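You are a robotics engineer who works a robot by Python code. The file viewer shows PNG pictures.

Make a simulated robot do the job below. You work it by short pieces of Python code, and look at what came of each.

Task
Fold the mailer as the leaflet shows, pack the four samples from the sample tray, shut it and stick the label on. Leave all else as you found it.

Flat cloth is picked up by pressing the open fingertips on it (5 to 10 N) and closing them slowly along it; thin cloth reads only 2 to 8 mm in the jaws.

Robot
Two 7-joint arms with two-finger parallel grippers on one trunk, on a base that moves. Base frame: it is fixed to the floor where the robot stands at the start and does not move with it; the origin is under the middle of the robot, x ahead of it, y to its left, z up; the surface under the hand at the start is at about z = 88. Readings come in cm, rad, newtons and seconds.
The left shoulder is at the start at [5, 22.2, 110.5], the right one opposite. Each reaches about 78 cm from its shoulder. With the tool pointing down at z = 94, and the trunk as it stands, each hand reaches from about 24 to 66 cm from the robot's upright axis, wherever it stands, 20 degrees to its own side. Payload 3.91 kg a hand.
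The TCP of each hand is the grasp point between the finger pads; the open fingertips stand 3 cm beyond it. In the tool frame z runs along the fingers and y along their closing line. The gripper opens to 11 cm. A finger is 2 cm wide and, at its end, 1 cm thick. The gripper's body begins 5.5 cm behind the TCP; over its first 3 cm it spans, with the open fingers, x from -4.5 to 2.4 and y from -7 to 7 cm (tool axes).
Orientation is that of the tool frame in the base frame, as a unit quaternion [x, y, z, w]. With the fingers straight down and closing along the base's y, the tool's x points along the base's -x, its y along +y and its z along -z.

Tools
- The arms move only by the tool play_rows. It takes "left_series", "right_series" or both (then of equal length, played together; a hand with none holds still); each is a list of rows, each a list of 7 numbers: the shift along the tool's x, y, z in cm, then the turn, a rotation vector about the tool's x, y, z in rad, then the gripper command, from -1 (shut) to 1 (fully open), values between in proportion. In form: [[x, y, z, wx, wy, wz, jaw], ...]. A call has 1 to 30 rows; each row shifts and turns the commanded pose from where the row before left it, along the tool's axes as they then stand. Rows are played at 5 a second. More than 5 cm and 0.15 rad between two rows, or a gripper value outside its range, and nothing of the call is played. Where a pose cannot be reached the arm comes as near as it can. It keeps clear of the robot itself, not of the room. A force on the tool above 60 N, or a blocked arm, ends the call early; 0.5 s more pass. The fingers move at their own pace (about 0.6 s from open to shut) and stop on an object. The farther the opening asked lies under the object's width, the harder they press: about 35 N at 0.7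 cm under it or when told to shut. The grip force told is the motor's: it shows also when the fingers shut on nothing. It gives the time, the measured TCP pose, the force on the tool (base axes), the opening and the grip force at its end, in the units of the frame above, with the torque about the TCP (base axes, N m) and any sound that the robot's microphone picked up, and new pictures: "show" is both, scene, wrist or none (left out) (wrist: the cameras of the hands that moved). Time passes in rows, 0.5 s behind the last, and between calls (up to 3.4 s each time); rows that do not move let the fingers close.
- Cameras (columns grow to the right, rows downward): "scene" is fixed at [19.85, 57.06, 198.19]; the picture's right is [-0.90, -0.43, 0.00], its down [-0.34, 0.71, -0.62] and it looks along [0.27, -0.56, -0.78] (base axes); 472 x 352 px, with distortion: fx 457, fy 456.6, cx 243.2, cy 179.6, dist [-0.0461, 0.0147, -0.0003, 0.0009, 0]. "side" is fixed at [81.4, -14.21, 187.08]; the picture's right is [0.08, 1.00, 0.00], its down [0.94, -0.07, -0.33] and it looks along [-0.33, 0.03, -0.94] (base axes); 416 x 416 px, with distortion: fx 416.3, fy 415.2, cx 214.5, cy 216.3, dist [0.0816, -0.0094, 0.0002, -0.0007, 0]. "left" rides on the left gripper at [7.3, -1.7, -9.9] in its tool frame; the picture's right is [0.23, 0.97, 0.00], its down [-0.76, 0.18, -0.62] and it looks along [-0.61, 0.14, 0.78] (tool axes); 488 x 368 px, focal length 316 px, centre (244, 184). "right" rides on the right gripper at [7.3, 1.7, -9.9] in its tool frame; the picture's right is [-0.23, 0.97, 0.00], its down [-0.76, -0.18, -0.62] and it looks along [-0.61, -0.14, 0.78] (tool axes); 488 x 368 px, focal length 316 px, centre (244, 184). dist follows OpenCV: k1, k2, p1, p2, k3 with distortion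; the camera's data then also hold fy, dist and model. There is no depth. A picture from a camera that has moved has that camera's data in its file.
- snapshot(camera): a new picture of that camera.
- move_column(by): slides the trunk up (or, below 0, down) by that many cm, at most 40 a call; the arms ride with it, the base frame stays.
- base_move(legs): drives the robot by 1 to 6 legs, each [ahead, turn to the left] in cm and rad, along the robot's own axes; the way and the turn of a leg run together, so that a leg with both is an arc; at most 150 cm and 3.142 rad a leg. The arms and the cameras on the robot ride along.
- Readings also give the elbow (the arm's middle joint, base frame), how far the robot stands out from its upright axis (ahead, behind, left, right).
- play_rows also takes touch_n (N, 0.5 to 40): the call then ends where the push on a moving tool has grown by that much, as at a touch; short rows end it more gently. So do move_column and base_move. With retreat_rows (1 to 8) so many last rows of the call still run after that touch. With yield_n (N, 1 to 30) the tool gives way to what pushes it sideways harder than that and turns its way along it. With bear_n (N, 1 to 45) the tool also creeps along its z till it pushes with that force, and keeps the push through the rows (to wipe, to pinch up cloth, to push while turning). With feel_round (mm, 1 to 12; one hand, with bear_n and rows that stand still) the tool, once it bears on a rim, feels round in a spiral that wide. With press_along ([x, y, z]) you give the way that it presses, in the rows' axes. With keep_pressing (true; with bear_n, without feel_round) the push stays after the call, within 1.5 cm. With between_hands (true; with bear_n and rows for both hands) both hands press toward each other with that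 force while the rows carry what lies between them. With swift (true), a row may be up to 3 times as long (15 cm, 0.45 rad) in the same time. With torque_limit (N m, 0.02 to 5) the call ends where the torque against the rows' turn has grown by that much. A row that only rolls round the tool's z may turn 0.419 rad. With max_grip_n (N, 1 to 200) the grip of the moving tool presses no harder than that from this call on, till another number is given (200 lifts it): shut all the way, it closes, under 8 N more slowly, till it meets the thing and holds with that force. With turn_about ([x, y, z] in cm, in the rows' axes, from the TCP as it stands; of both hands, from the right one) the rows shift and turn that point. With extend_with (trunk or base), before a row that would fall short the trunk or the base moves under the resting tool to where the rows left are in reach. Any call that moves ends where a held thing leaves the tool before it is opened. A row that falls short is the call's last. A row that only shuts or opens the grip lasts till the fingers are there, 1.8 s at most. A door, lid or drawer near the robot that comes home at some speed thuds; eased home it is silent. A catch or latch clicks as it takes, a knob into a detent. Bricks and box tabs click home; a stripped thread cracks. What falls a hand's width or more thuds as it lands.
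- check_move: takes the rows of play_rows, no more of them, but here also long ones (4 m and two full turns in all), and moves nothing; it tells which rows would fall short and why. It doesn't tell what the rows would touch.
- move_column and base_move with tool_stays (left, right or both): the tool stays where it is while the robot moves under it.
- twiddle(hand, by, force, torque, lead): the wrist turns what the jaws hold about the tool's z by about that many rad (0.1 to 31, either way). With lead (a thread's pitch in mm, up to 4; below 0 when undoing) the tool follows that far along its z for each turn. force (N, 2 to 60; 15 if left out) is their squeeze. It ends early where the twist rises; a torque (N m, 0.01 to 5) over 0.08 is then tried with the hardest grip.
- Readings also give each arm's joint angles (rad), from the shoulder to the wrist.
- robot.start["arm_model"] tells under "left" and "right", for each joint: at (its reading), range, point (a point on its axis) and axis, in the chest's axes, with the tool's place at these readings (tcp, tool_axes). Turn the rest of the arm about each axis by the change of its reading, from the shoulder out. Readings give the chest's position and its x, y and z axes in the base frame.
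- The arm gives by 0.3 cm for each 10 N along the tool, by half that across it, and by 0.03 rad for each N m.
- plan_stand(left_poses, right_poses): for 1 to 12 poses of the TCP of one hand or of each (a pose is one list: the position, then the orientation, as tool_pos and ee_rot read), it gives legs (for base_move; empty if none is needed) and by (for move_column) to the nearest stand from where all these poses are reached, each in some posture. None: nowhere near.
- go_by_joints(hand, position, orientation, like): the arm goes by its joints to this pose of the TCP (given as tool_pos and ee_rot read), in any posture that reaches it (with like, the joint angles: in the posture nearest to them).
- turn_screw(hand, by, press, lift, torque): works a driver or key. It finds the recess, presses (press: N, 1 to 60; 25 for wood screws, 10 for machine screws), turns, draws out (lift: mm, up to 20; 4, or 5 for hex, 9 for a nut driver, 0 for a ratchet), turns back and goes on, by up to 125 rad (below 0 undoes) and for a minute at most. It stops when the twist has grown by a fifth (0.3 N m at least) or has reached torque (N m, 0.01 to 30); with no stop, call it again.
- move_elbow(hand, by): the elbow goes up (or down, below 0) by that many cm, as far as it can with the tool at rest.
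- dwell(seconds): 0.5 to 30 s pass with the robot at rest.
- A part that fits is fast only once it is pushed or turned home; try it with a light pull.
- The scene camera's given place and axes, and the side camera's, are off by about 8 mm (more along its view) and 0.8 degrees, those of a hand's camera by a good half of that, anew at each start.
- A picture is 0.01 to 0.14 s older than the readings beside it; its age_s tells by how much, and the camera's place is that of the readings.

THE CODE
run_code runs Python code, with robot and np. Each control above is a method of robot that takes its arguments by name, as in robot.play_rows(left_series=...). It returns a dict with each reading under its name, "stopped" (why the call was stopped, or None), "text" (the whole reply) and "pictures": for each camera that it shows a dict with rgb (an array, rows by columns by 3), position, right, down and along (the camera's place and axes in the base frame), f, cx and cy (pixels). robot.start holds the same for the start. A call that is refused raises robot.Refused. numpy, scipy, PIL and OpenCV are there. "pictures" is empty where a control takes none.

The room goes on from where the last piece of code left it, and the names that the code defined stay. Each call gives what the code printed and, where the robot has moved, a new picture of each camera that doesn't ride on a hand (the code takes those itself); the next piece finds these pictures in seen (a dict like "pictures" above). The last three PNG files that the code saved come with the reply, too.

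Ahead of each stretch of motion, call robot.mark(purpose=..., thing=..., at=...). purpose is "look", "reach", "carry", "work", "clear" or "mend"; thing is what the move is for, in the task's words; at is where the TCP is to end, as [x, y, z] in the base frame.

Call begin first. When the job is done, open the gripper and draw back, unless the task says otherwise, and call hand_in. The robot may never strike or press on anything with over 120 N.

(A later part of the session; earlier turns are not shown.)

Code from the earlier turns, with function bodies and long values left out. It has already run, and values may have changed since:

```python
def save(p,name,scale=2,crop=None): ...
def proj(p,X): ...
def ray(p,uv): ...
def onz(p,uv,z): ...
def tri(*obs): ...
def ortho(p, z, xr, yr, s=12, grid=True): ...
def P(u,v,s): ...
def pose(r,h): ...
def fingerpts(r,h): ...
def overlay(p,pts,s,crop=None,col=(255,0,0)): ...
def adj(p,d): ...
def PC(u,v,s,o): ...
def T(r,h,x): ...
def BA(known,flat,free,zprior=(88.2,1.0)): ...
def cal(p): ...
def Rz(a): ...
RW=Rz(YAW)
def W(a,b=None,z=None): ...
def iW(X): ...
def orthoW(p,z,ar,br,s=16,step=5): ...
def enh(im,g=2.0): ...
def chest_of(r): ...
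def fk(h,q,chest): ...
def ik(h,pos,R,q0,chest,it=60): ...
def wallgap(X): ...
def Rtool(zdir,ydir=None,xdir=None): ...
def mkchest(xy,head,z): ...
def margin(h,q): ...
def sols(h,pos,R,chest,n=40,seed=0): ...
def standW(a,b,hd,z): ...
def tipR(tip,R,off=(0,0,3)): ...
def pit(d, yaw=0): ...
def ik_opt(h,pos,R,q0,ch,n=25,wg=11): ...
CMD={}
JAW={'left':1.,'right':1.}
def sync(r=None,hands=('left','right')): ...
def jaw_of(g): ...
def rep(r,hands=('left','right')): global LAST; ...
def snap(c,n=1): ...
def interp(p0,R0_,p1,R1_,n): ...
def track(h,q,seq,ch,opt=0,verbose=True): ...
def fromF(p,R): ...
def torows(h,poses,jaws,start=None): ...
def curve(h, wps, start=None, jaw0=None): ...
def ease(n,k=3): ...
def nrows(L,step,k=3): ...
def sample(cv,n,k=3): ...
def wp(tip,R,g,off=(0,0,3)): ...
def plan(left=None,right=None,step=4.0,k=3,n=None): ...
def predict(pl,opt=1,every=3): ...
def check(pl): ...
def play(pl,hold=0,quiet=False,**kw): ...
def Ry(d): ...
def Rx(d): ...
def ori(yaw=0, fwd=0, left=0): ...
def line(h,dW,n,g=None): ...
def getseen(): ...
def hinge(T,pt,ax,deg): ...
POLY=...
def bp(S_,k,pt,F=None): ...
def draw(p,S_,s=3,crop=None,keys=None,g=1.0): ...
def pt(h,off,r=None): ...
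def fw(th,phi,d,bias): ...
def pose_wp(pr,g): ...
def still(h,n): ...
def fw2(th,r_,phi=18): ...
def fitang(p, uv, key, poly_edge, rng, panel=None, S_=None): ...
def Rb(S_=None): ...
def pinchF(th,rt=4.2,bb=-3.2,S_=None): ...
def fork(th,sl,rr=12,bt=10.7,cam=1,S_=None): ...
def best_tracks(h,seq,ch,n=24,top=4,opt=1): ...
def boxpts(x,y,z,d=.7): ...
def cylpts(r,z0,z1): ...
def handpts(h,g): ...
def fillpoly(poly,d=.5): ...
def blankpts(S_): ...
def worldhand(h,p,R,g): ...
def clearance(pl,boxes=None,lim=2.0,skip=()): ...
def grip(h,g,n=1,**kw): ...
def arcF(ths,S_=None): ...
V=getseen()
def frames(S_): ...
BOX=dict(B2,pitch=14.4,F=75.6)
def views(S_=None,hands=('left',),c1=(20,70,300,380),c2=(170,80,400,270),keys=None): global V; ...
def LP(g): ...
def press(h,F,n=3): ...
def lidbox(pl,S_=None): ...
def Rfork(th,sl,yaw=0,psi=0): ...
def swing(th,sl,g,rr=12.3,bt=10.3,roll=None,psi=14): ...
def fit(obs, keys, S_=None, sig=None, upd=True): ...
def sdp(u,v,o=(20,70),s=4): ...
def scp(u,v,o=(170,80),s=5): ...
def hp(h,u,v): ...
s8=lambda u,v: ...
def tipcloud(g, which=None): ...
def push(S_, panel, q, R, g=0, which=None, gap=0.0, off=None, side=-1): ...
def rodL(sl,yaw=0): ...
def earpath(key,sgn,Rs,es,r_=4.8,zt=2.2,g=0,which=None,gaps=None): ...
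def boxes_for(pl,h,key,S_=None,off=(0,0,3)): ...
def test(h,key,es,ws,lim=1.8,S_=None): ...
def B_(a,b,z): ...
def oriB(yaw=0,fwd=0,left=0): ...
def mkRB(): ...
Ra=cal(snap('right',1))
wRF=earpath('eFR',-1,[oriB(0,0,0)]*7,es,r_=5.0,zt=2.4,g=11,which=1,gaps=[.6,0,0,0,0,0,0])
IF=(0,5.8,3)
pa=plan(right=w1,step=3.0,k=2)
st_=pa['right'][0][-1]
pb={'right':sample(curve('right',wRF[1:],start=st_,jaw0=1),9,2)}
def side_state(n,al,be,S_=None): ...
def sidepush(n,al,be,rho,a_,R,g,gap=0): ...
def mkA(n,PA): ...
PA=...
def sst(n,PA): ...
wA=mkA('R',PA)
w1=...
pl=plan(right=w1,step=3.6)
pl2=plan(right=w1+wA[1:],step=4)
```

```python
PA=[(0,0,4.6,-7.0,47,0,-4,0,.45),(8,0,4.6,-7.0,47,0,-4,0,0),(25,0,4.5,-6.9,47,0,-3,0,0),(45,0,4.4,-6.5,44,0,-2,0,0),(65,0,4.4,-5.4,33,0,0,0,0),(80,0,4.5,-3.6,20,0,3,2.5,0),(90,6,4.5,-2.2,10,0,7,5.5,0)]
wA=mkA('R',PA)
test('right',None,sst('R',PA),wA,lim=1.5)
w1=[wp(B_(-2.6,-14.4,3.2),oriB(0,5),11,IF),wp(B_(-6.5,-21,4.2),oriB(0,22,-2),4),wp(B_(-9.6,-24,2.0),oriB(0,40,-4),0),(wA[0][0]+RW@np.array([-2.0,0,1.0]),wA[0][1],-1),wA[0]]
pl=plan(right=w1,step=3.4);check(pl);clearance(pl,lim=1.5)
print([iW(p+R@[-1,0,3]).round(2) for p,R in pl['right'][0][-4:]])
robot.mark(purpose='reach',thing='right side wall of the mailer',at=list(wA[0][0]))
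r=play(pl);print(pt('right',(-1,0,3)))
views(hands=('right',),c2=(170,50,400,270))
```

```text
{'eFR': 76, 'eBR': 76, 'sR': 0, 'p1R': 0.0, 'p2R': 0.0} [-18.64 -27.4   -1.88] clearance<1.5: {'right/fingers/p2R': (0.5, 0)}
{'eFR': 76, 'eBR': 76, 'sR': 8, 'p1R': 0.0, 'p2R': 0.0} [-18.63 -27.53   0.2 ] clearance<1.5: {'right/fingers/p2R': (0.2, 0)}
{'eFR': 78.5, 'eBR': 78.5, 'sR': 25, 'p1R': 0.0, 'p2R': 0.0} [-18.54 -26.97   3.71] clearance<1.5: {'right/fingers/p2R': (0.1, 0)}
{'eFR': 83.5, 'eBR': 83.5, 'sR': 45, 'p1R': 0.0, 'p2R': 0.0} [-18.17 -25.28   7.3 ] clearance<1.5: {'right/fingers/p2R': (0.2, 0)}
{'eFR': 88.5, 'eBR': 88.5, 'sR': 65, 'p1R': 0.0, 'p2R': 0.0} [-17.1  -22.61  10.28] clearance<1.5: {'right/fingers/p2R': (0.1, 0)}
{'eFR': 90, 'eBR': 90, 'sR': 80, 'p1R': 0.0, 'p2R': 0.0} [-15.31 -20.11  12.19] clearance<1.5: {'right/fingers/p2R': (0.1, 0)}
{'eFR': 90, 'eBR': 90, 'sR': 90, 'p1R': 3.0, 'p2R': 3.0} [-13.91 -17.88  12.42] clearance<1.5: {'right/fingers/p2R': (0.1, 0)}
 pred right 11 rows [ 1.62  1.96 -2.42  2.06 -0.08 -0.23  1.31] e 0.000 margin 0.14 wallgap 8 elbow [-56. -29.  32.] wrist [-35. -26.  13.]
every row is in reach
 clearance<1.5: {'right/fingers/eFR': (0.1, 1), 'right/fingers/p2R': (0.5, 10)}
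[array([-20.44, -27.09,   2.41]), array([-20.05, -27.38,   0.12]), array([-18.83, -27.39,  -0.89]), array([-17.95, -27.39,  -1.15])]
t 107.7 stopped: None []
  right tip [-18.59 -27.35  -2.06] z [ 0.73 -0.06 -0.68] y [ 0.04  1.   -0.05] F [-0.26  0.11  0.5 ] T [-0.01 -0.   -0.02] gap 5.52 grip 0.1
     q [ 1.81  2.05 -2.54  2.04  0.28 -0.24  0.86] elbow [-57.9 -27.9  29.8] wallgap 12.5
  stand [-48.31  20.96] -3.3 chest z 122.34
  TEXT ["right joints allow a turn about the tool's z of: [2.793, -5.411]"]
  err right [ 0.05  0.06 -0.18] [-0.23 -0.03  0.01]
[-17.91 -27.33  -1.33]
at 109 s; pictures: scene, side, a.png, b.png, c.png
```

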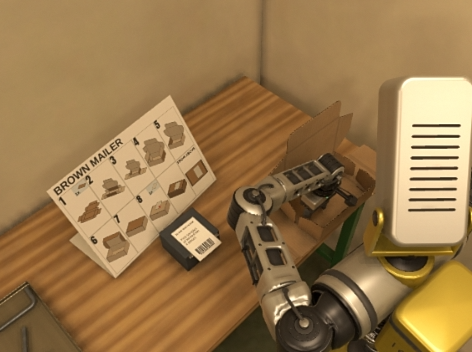

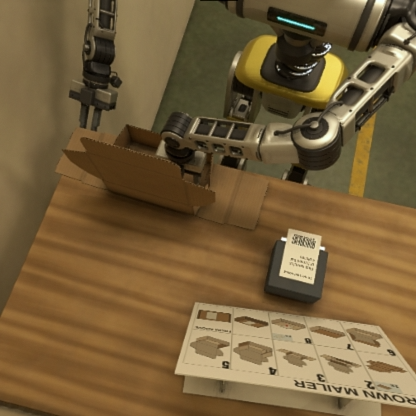

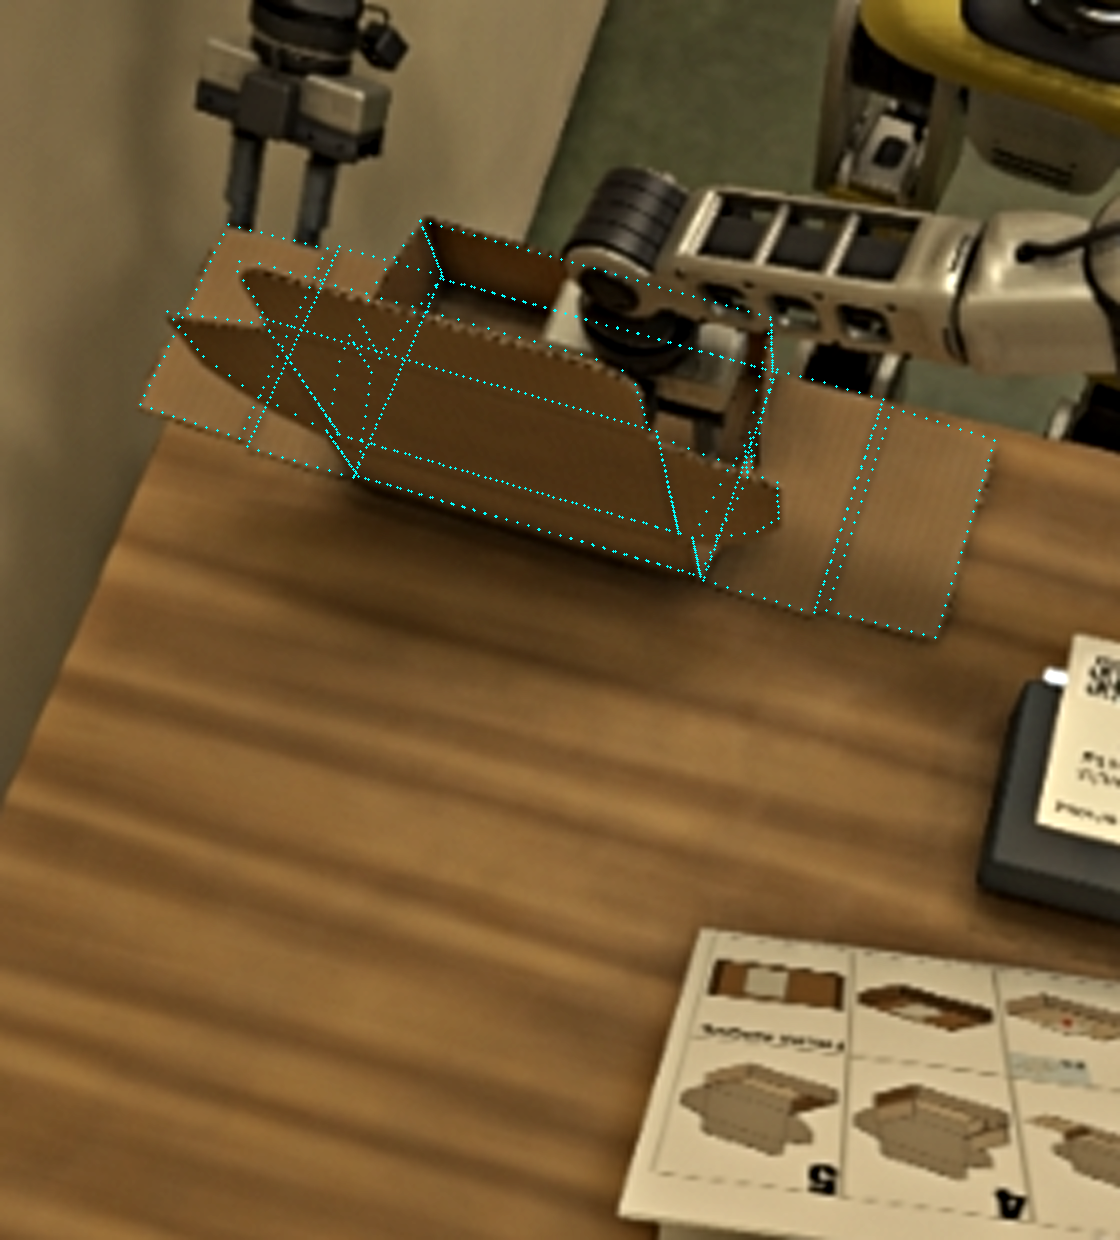

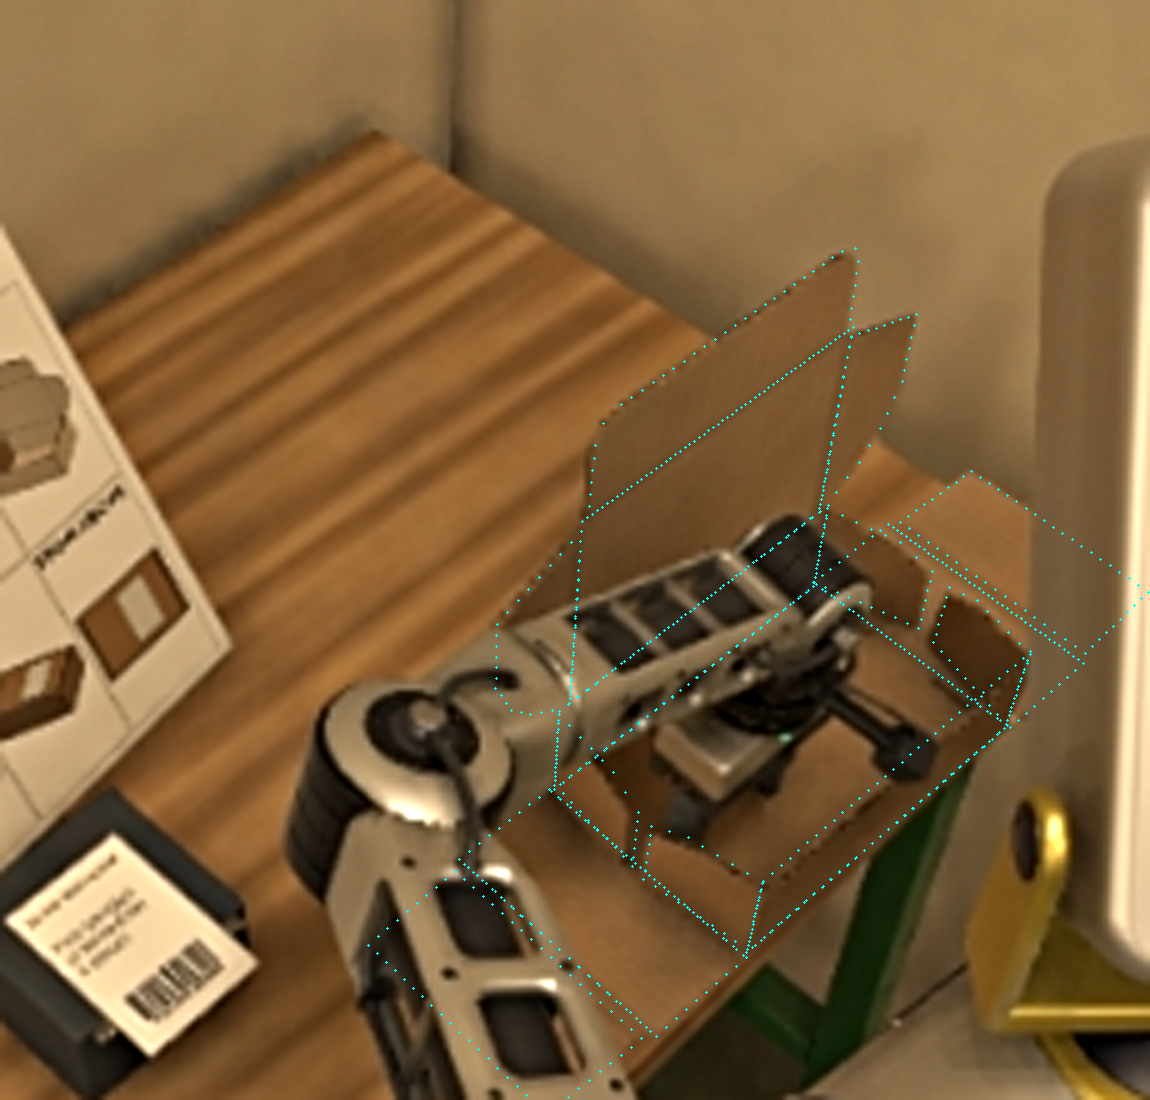

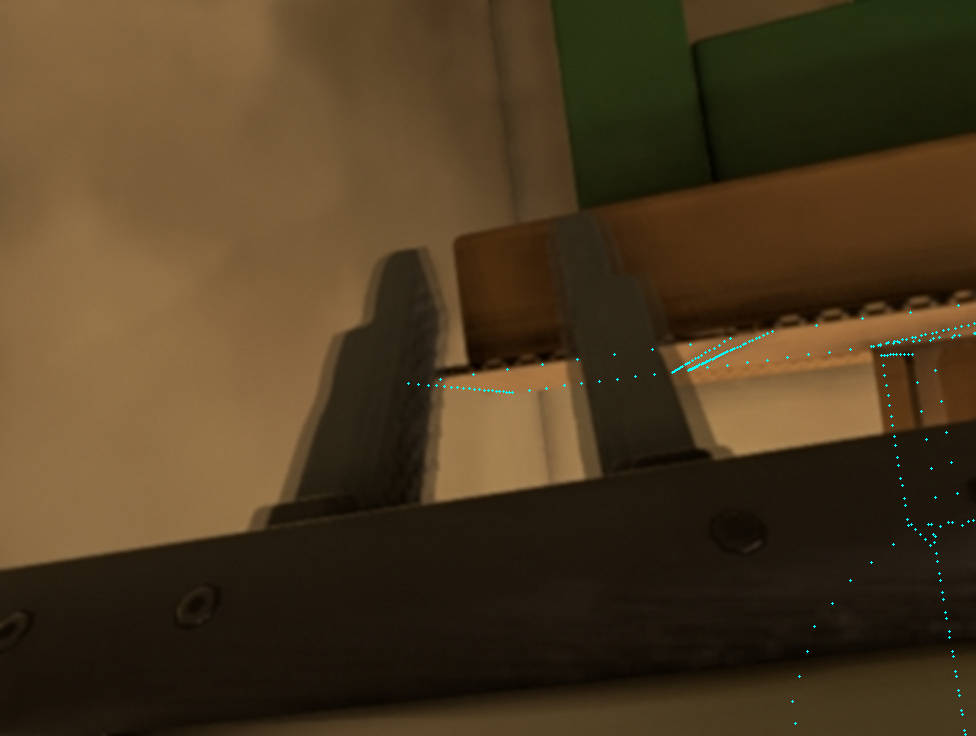

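```python
r=grip('right',0,max_grip_n=200)
pl=plan(right=wA[1:],step=2.4,k=2);predict(pl)
robot.mark(purpose='work',thing='right side wall of the mailer (fold up)',at=list(wA[-1][0]))
r=play(pl,hold=2);rep(r,['left'])
BOX.update(sst('R',PA)[-1])
views(hands=('right','left'),c2=(170,50,400,270))
```

```text
t 109.9 stopped: None []
  right tip [-18.62 -27.38  -2.08] z [ 0.73 -0.06 -0.68] y [ 0.04  1.   -0.05] F [-0.23 -0.75  0.2 ] T [0.   0.   0.02] gap 0.02 grip 27.0
     q [ 1.82  2.05 -2.54  2.04  0.27 -0.24  0.86] elbow [-57.9 -27.9  29.8] wallgap 12.5
  stand [-48.31  20.96] -3.3 chest z 122.34
  TEXT ["right joints allow a turn about the tool's z of: [2.443, -5.411]"]
  err right [ 0.01  0.02 -0.21] [-0.09 -0.22  0.08]
 pred right 14 rows [ 0.72  1.56 -0.74  2.08  1.6  -1.35  0.43] e 0.000 margin 0.10 wallgap 8 elbow [-44. -32.  34.] wrist [-18. -21.  34.]
t 113.2 stopped: None []
  right tip [-13.88 -17.94  12.23] z [ 0.17  0.13 -0.98] y [-0.04  0.99  0.12] F [-0.93 -1.91  0.7 ] T [0.   0.02 0.06] gap 5.48 grip 0.1
     q [ 0.95  1.56 -0.97  2.08  1.59 -1.35  0.42] elbow [-44.3 -31.6  34.3] wallgap 7.9
  stand [-48.31  20.96] -3.3 chest z 122.4
  TEXT ["right joints allow a turn about the tool's z of: [2.443, -3.316]"]
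  err right [ 0.04 -0.06 -0.2 ] [0.04 0.23 0.11]
t 113.2 stopped: None []
  left tip [-12.35   2.97   0.34] z [ 0.07 -0.   -1.  ] y [-0.03  1.   -0.  ] F [ 4.57 -2.1  23.4 ] T [0.26 0.06 0.21] gap 5.99 grip 0.1
     q [ 1.47 -0.3  -1.89  1.23 -1.64  1.27 -1.48] elbow [-14.9  30.4  31.2] wallgap 68.1
  stand [-48.31  20.96] -3.3 chest z 122.4
at 113 s; pictures: scene, side, a.png, b.png, c.png
```

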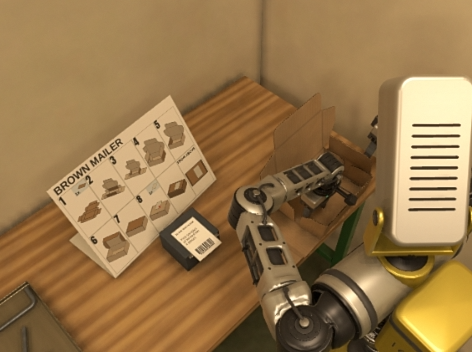

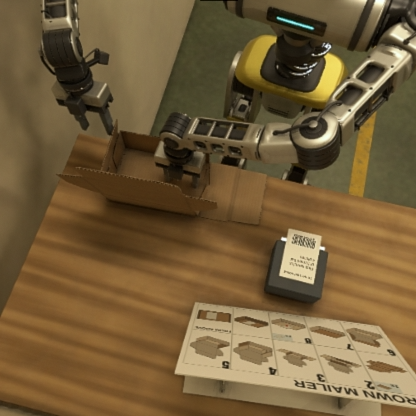

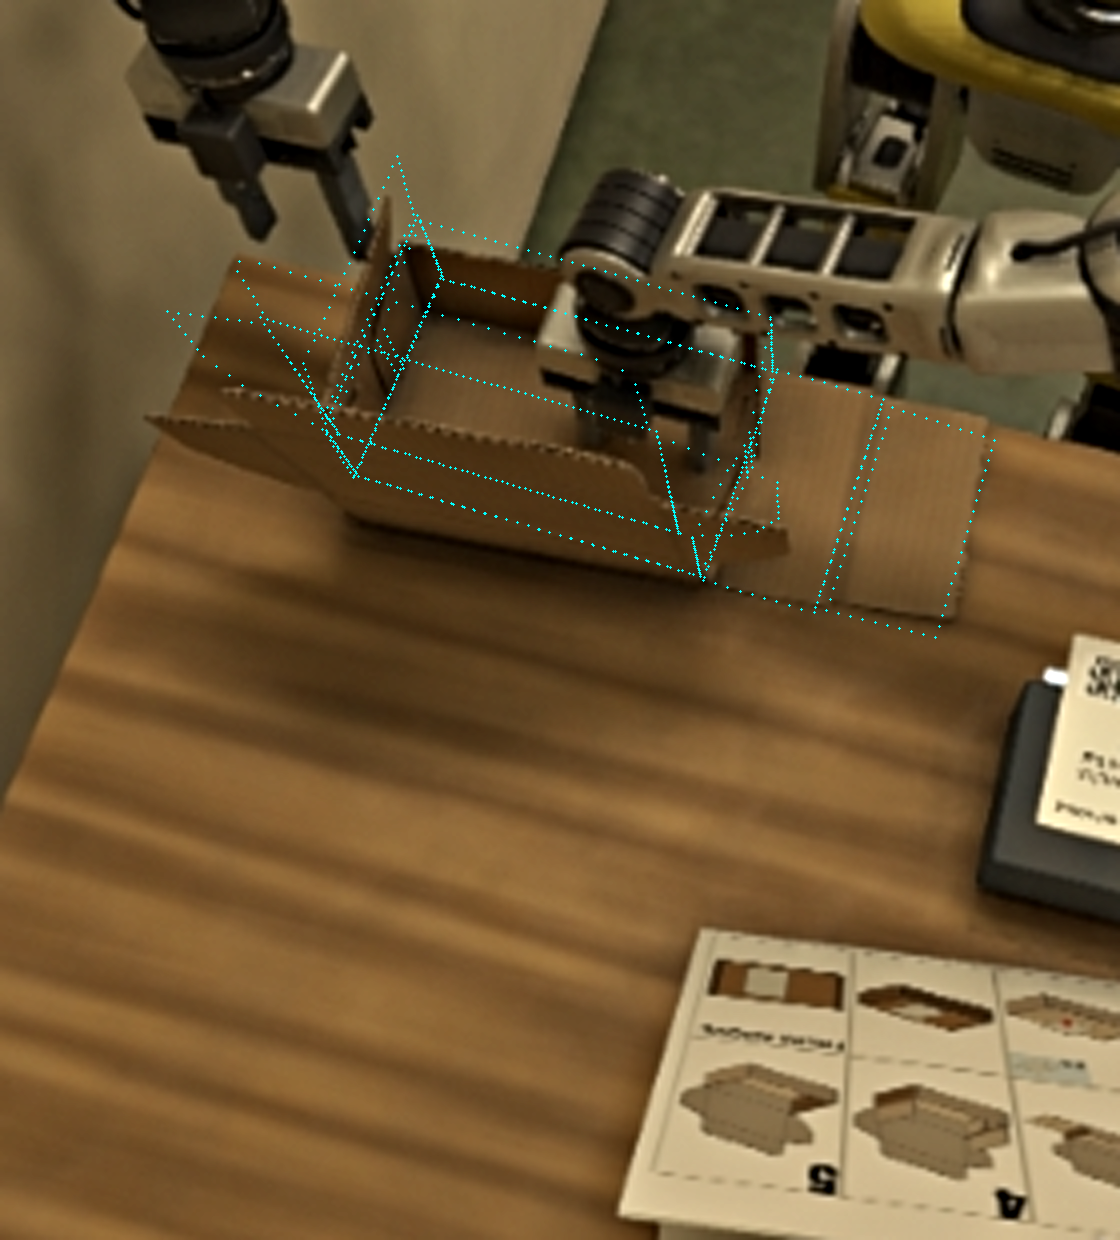

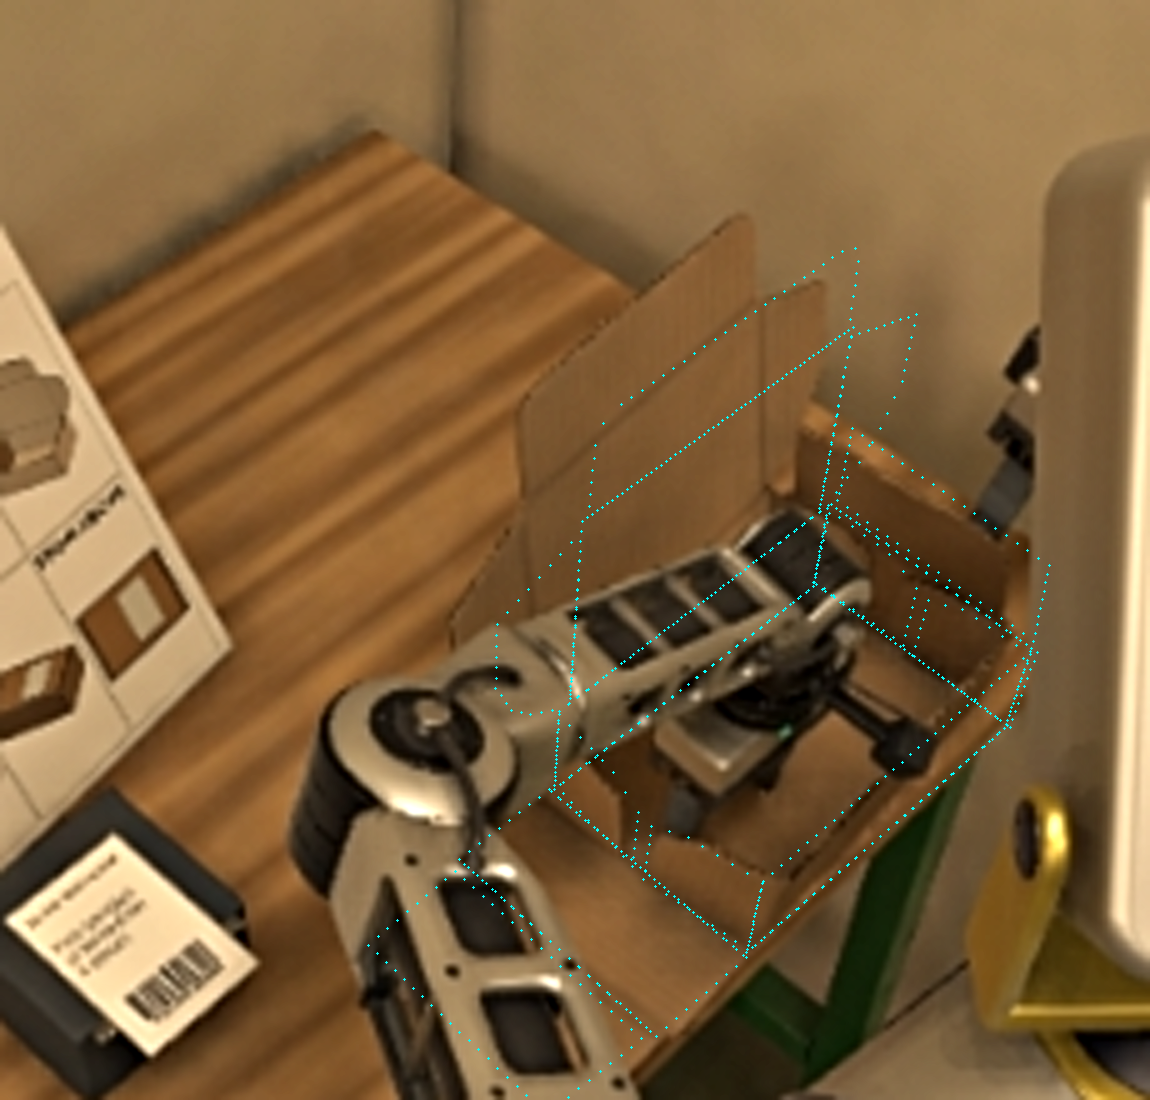

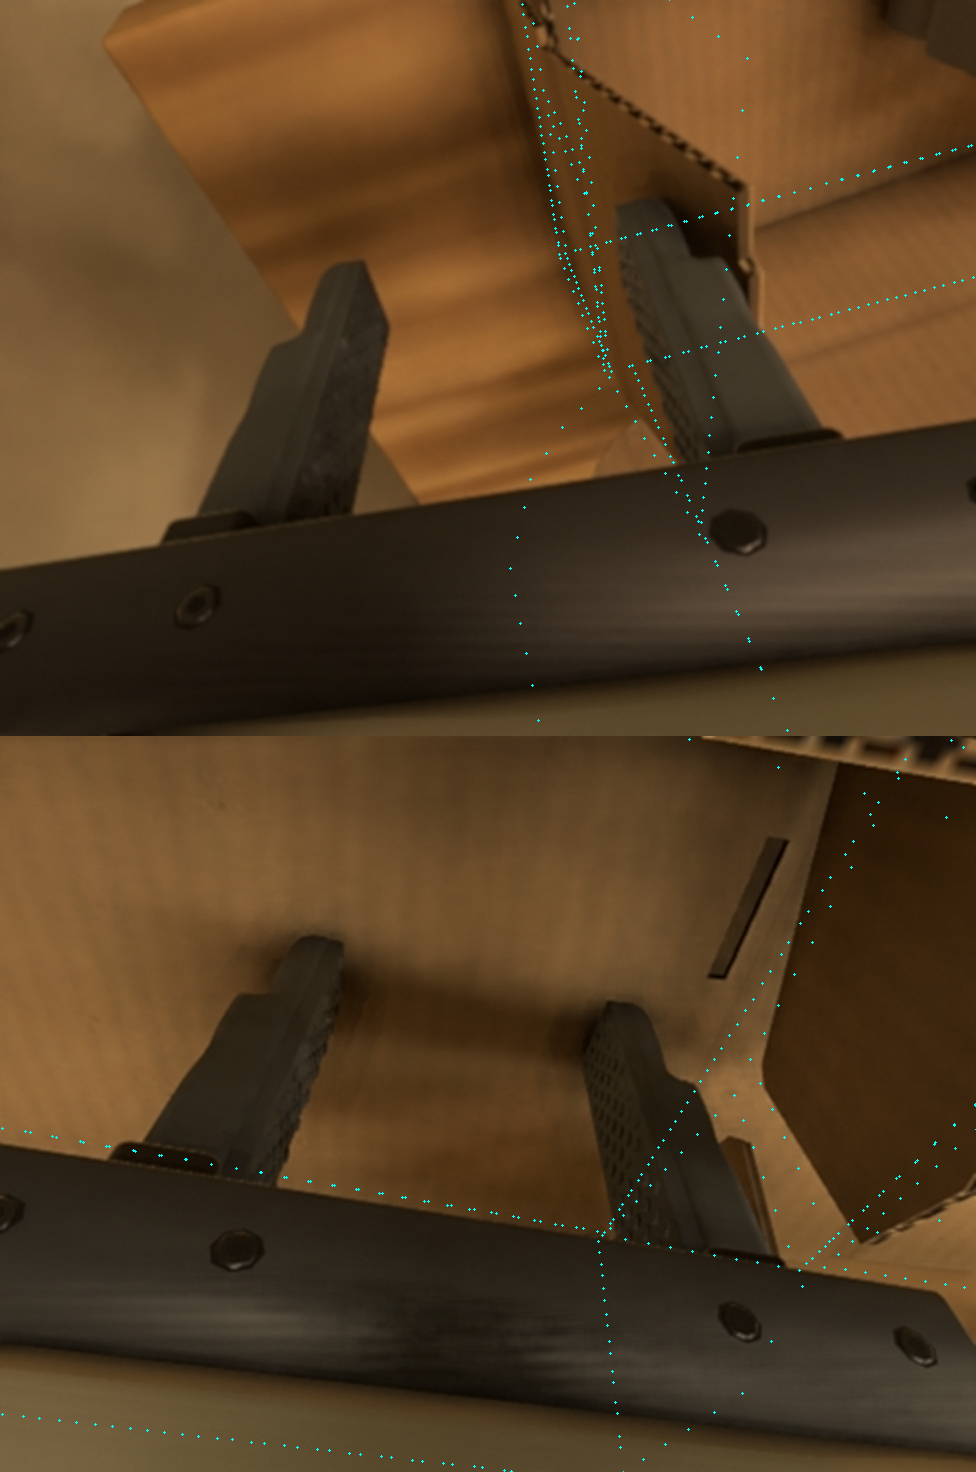

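```python
sc5=lambda u,v: scp(u,v,(170,50))
BOX.update(yaw=5,a=-11.3,B=80)
fit([(*sdp(988,418),'p2L',(-7.05,26.8)),(*sdp(955,621),'p2L',(7.05,26.8)),(*sdp(147,417),'dR',(27,-16.95)),(*sdp(787,532),'dL',(27,16.95)),(*sdp(400,414),'T',[(36.7,-8),(36.7,8)]),
(*sdp(413,245),'F',(-14.85,-11.3)),(*sdp(390,196),'p2R',(-7.05,-26.8)),(*sc5(825,282),'dR',(27,-16.95)),(*sc5(450,618),'dL',(27,16.95)),(*sc5(797,415),'p2R',(7.05,-26.8)),
(*hp('right',745,187),'p2R',(-7.05,-26.8)),(*hp('right',860,197),'base',[(7.4,-11,.1),(7.4,0,.1)]),(*hp('right',860,322),'B',[(14.9,-11,.15),(14.9,0,.15)]),(*hp('left',778,839),'base',(-5.55,11.2)),(*hp('left',717,977),'base',(-2.45,11.2))],['a','b','yaw','B','L','F','sR','p1R'],sig=dict(L=1.5,yaw=10))
save(draw(V['side'],BOX,7,(50,90,240,240),g=1.6),'a.png',1);save(draw(V['side'],BOX,7,(50,90,240,240),keys=[],g=2),'b.png',1);save(draw(V['right'],BOX,2.5),'c.png',1)
```

```text
fit {'a': -10.53, 'b': -3.0, 'yaw': 6.8, 'B': 80.77, 'L': -0.33, 'F': 85.18, 'sR': 83.67, 'p1R': 25.25} res [ -0.9   0.1  -1.6  -0.5  -1.3  -1.3  -1.6  -1.4  -0.6  -3.7  -0.3   0.2   0.8   0.4  -1.3   0.8  -1.4  -0.1   2.8   0.    0.3   1.3 -10.1   1.   -0.1   0.3
   0.3]
at 113 s; pictures: a.png, b.png, c.png
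```

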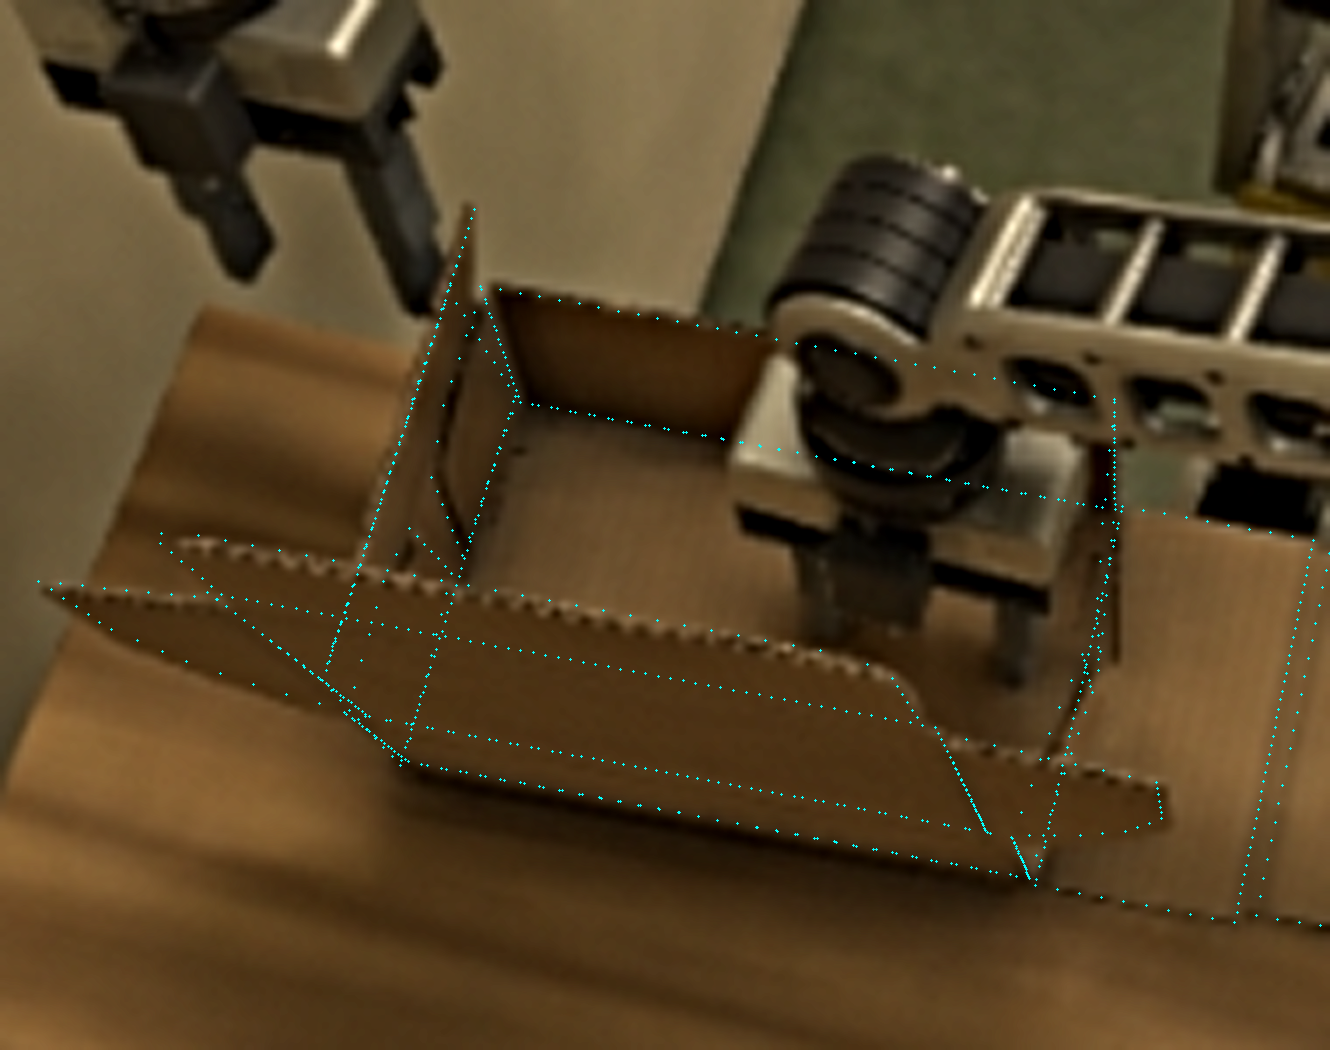

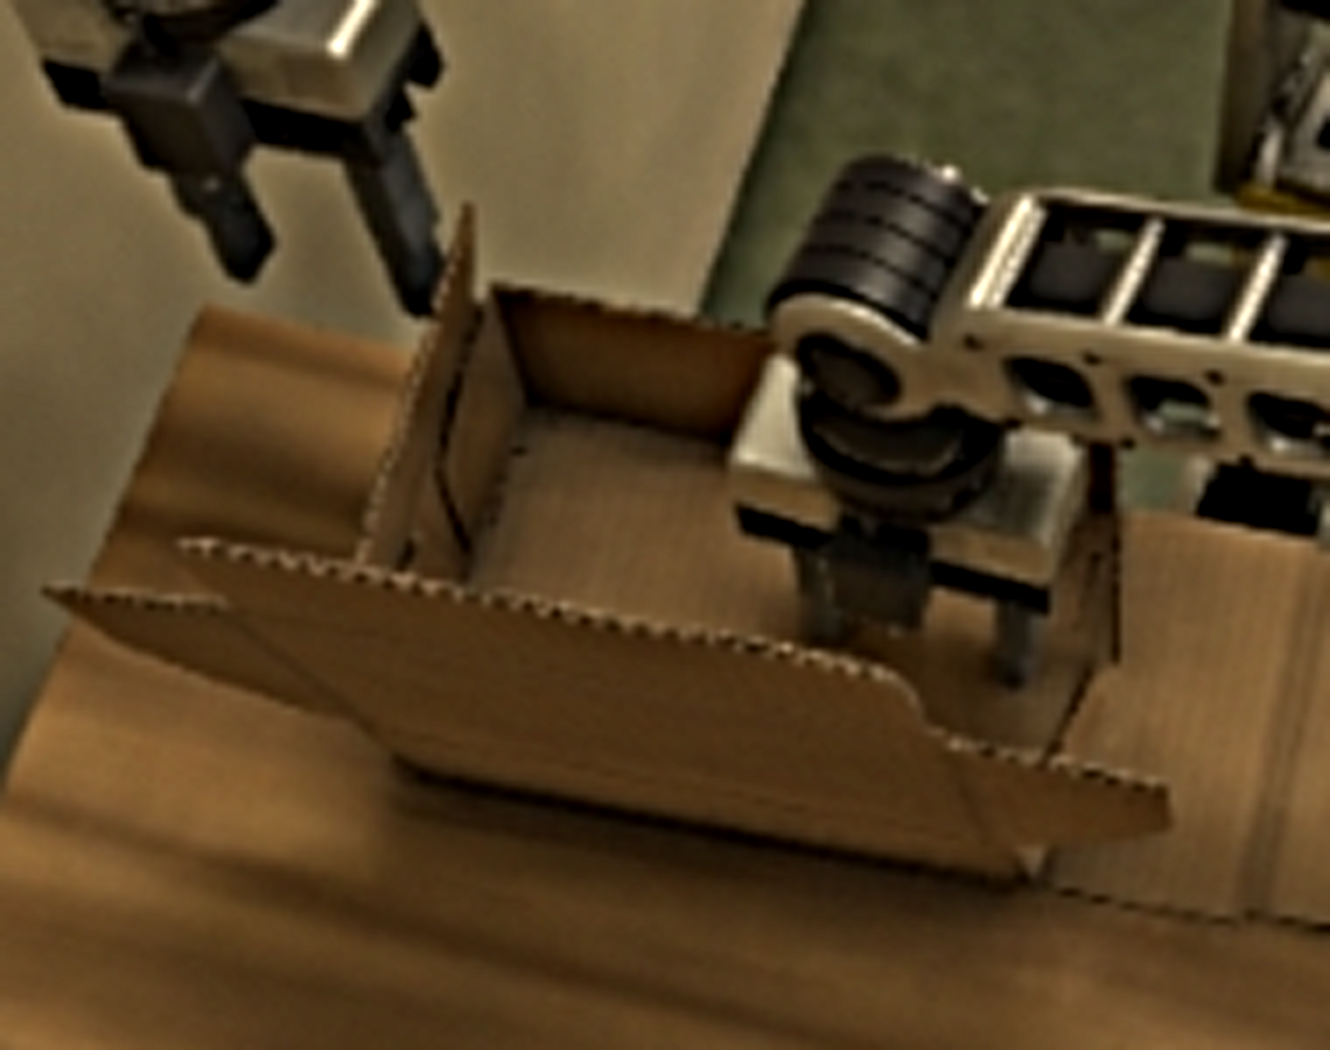

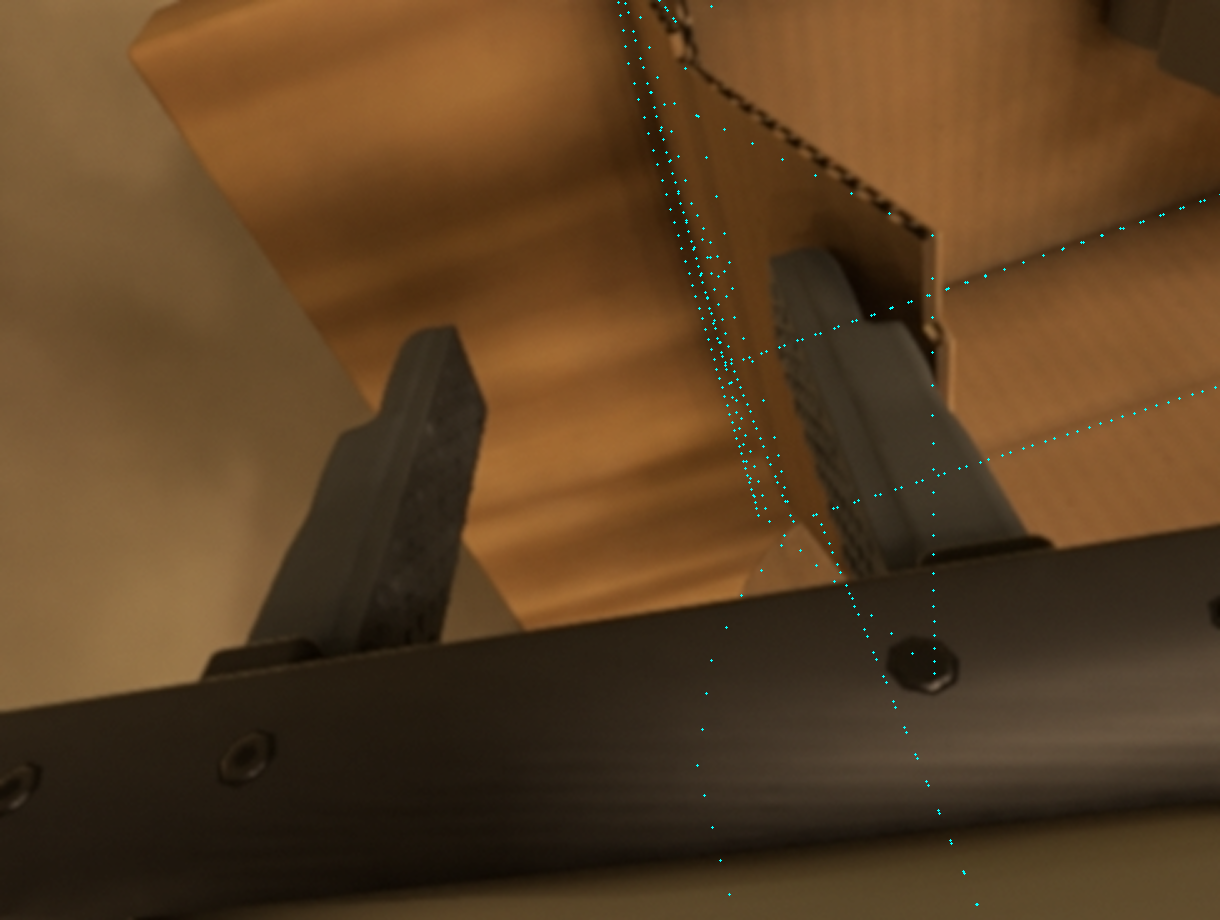

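```python
import inspect
print(BOX)
print(POLY.keys())
print(CMD,JAW)
views(BOX,['left','right'],c2=(170,50,400,270))
```

```text
{'a': -10.53, 'b': -3.0, 'yaw': 6.8, 'z': 0.25, 'F': 85.18, 'B': 80.77, 'L': -0.33, 'T': 0, 'eFL': 83, 'eFR': 90, 'eBL': 83, 'eBR': 90, 'sL': 0, 'sR': 83.67, 'p1L': 0, 'p1R': 25.25, 'p2L': 0, 'p2R': 3.0, 'dL': 2, 'dR': 0, 'pitch': 0}
dict_keys(['base', 'F', 'B', 'L', 'T', 'eBL', 'eFL', 'sL', 'p1L', 'p2L', 'dL', 'eBR', 'eFR', 'sR', 'p1R', 'p2R', 'dR'])
{'left': (array([ 34.48, -19.38,  90.02]), array([[-0.93,  0.36,  0.07],
       [ 0.36,  0.93, -0.03],
       [-0.07, -0.  , -1.  ]])), 'right': (array([ 24.77, -38.36, 103.36]), array([[-0.91,  0.35,  0.21],
       [ 0.37,  0.93,  0.05],
       [-0.17,  0.12, -0.98]]))} {'left': np.float64(0.09090909090909083), 'right': np.float64(0.0)}
at 113 s; pictures: a.png, b.png, c.png
```

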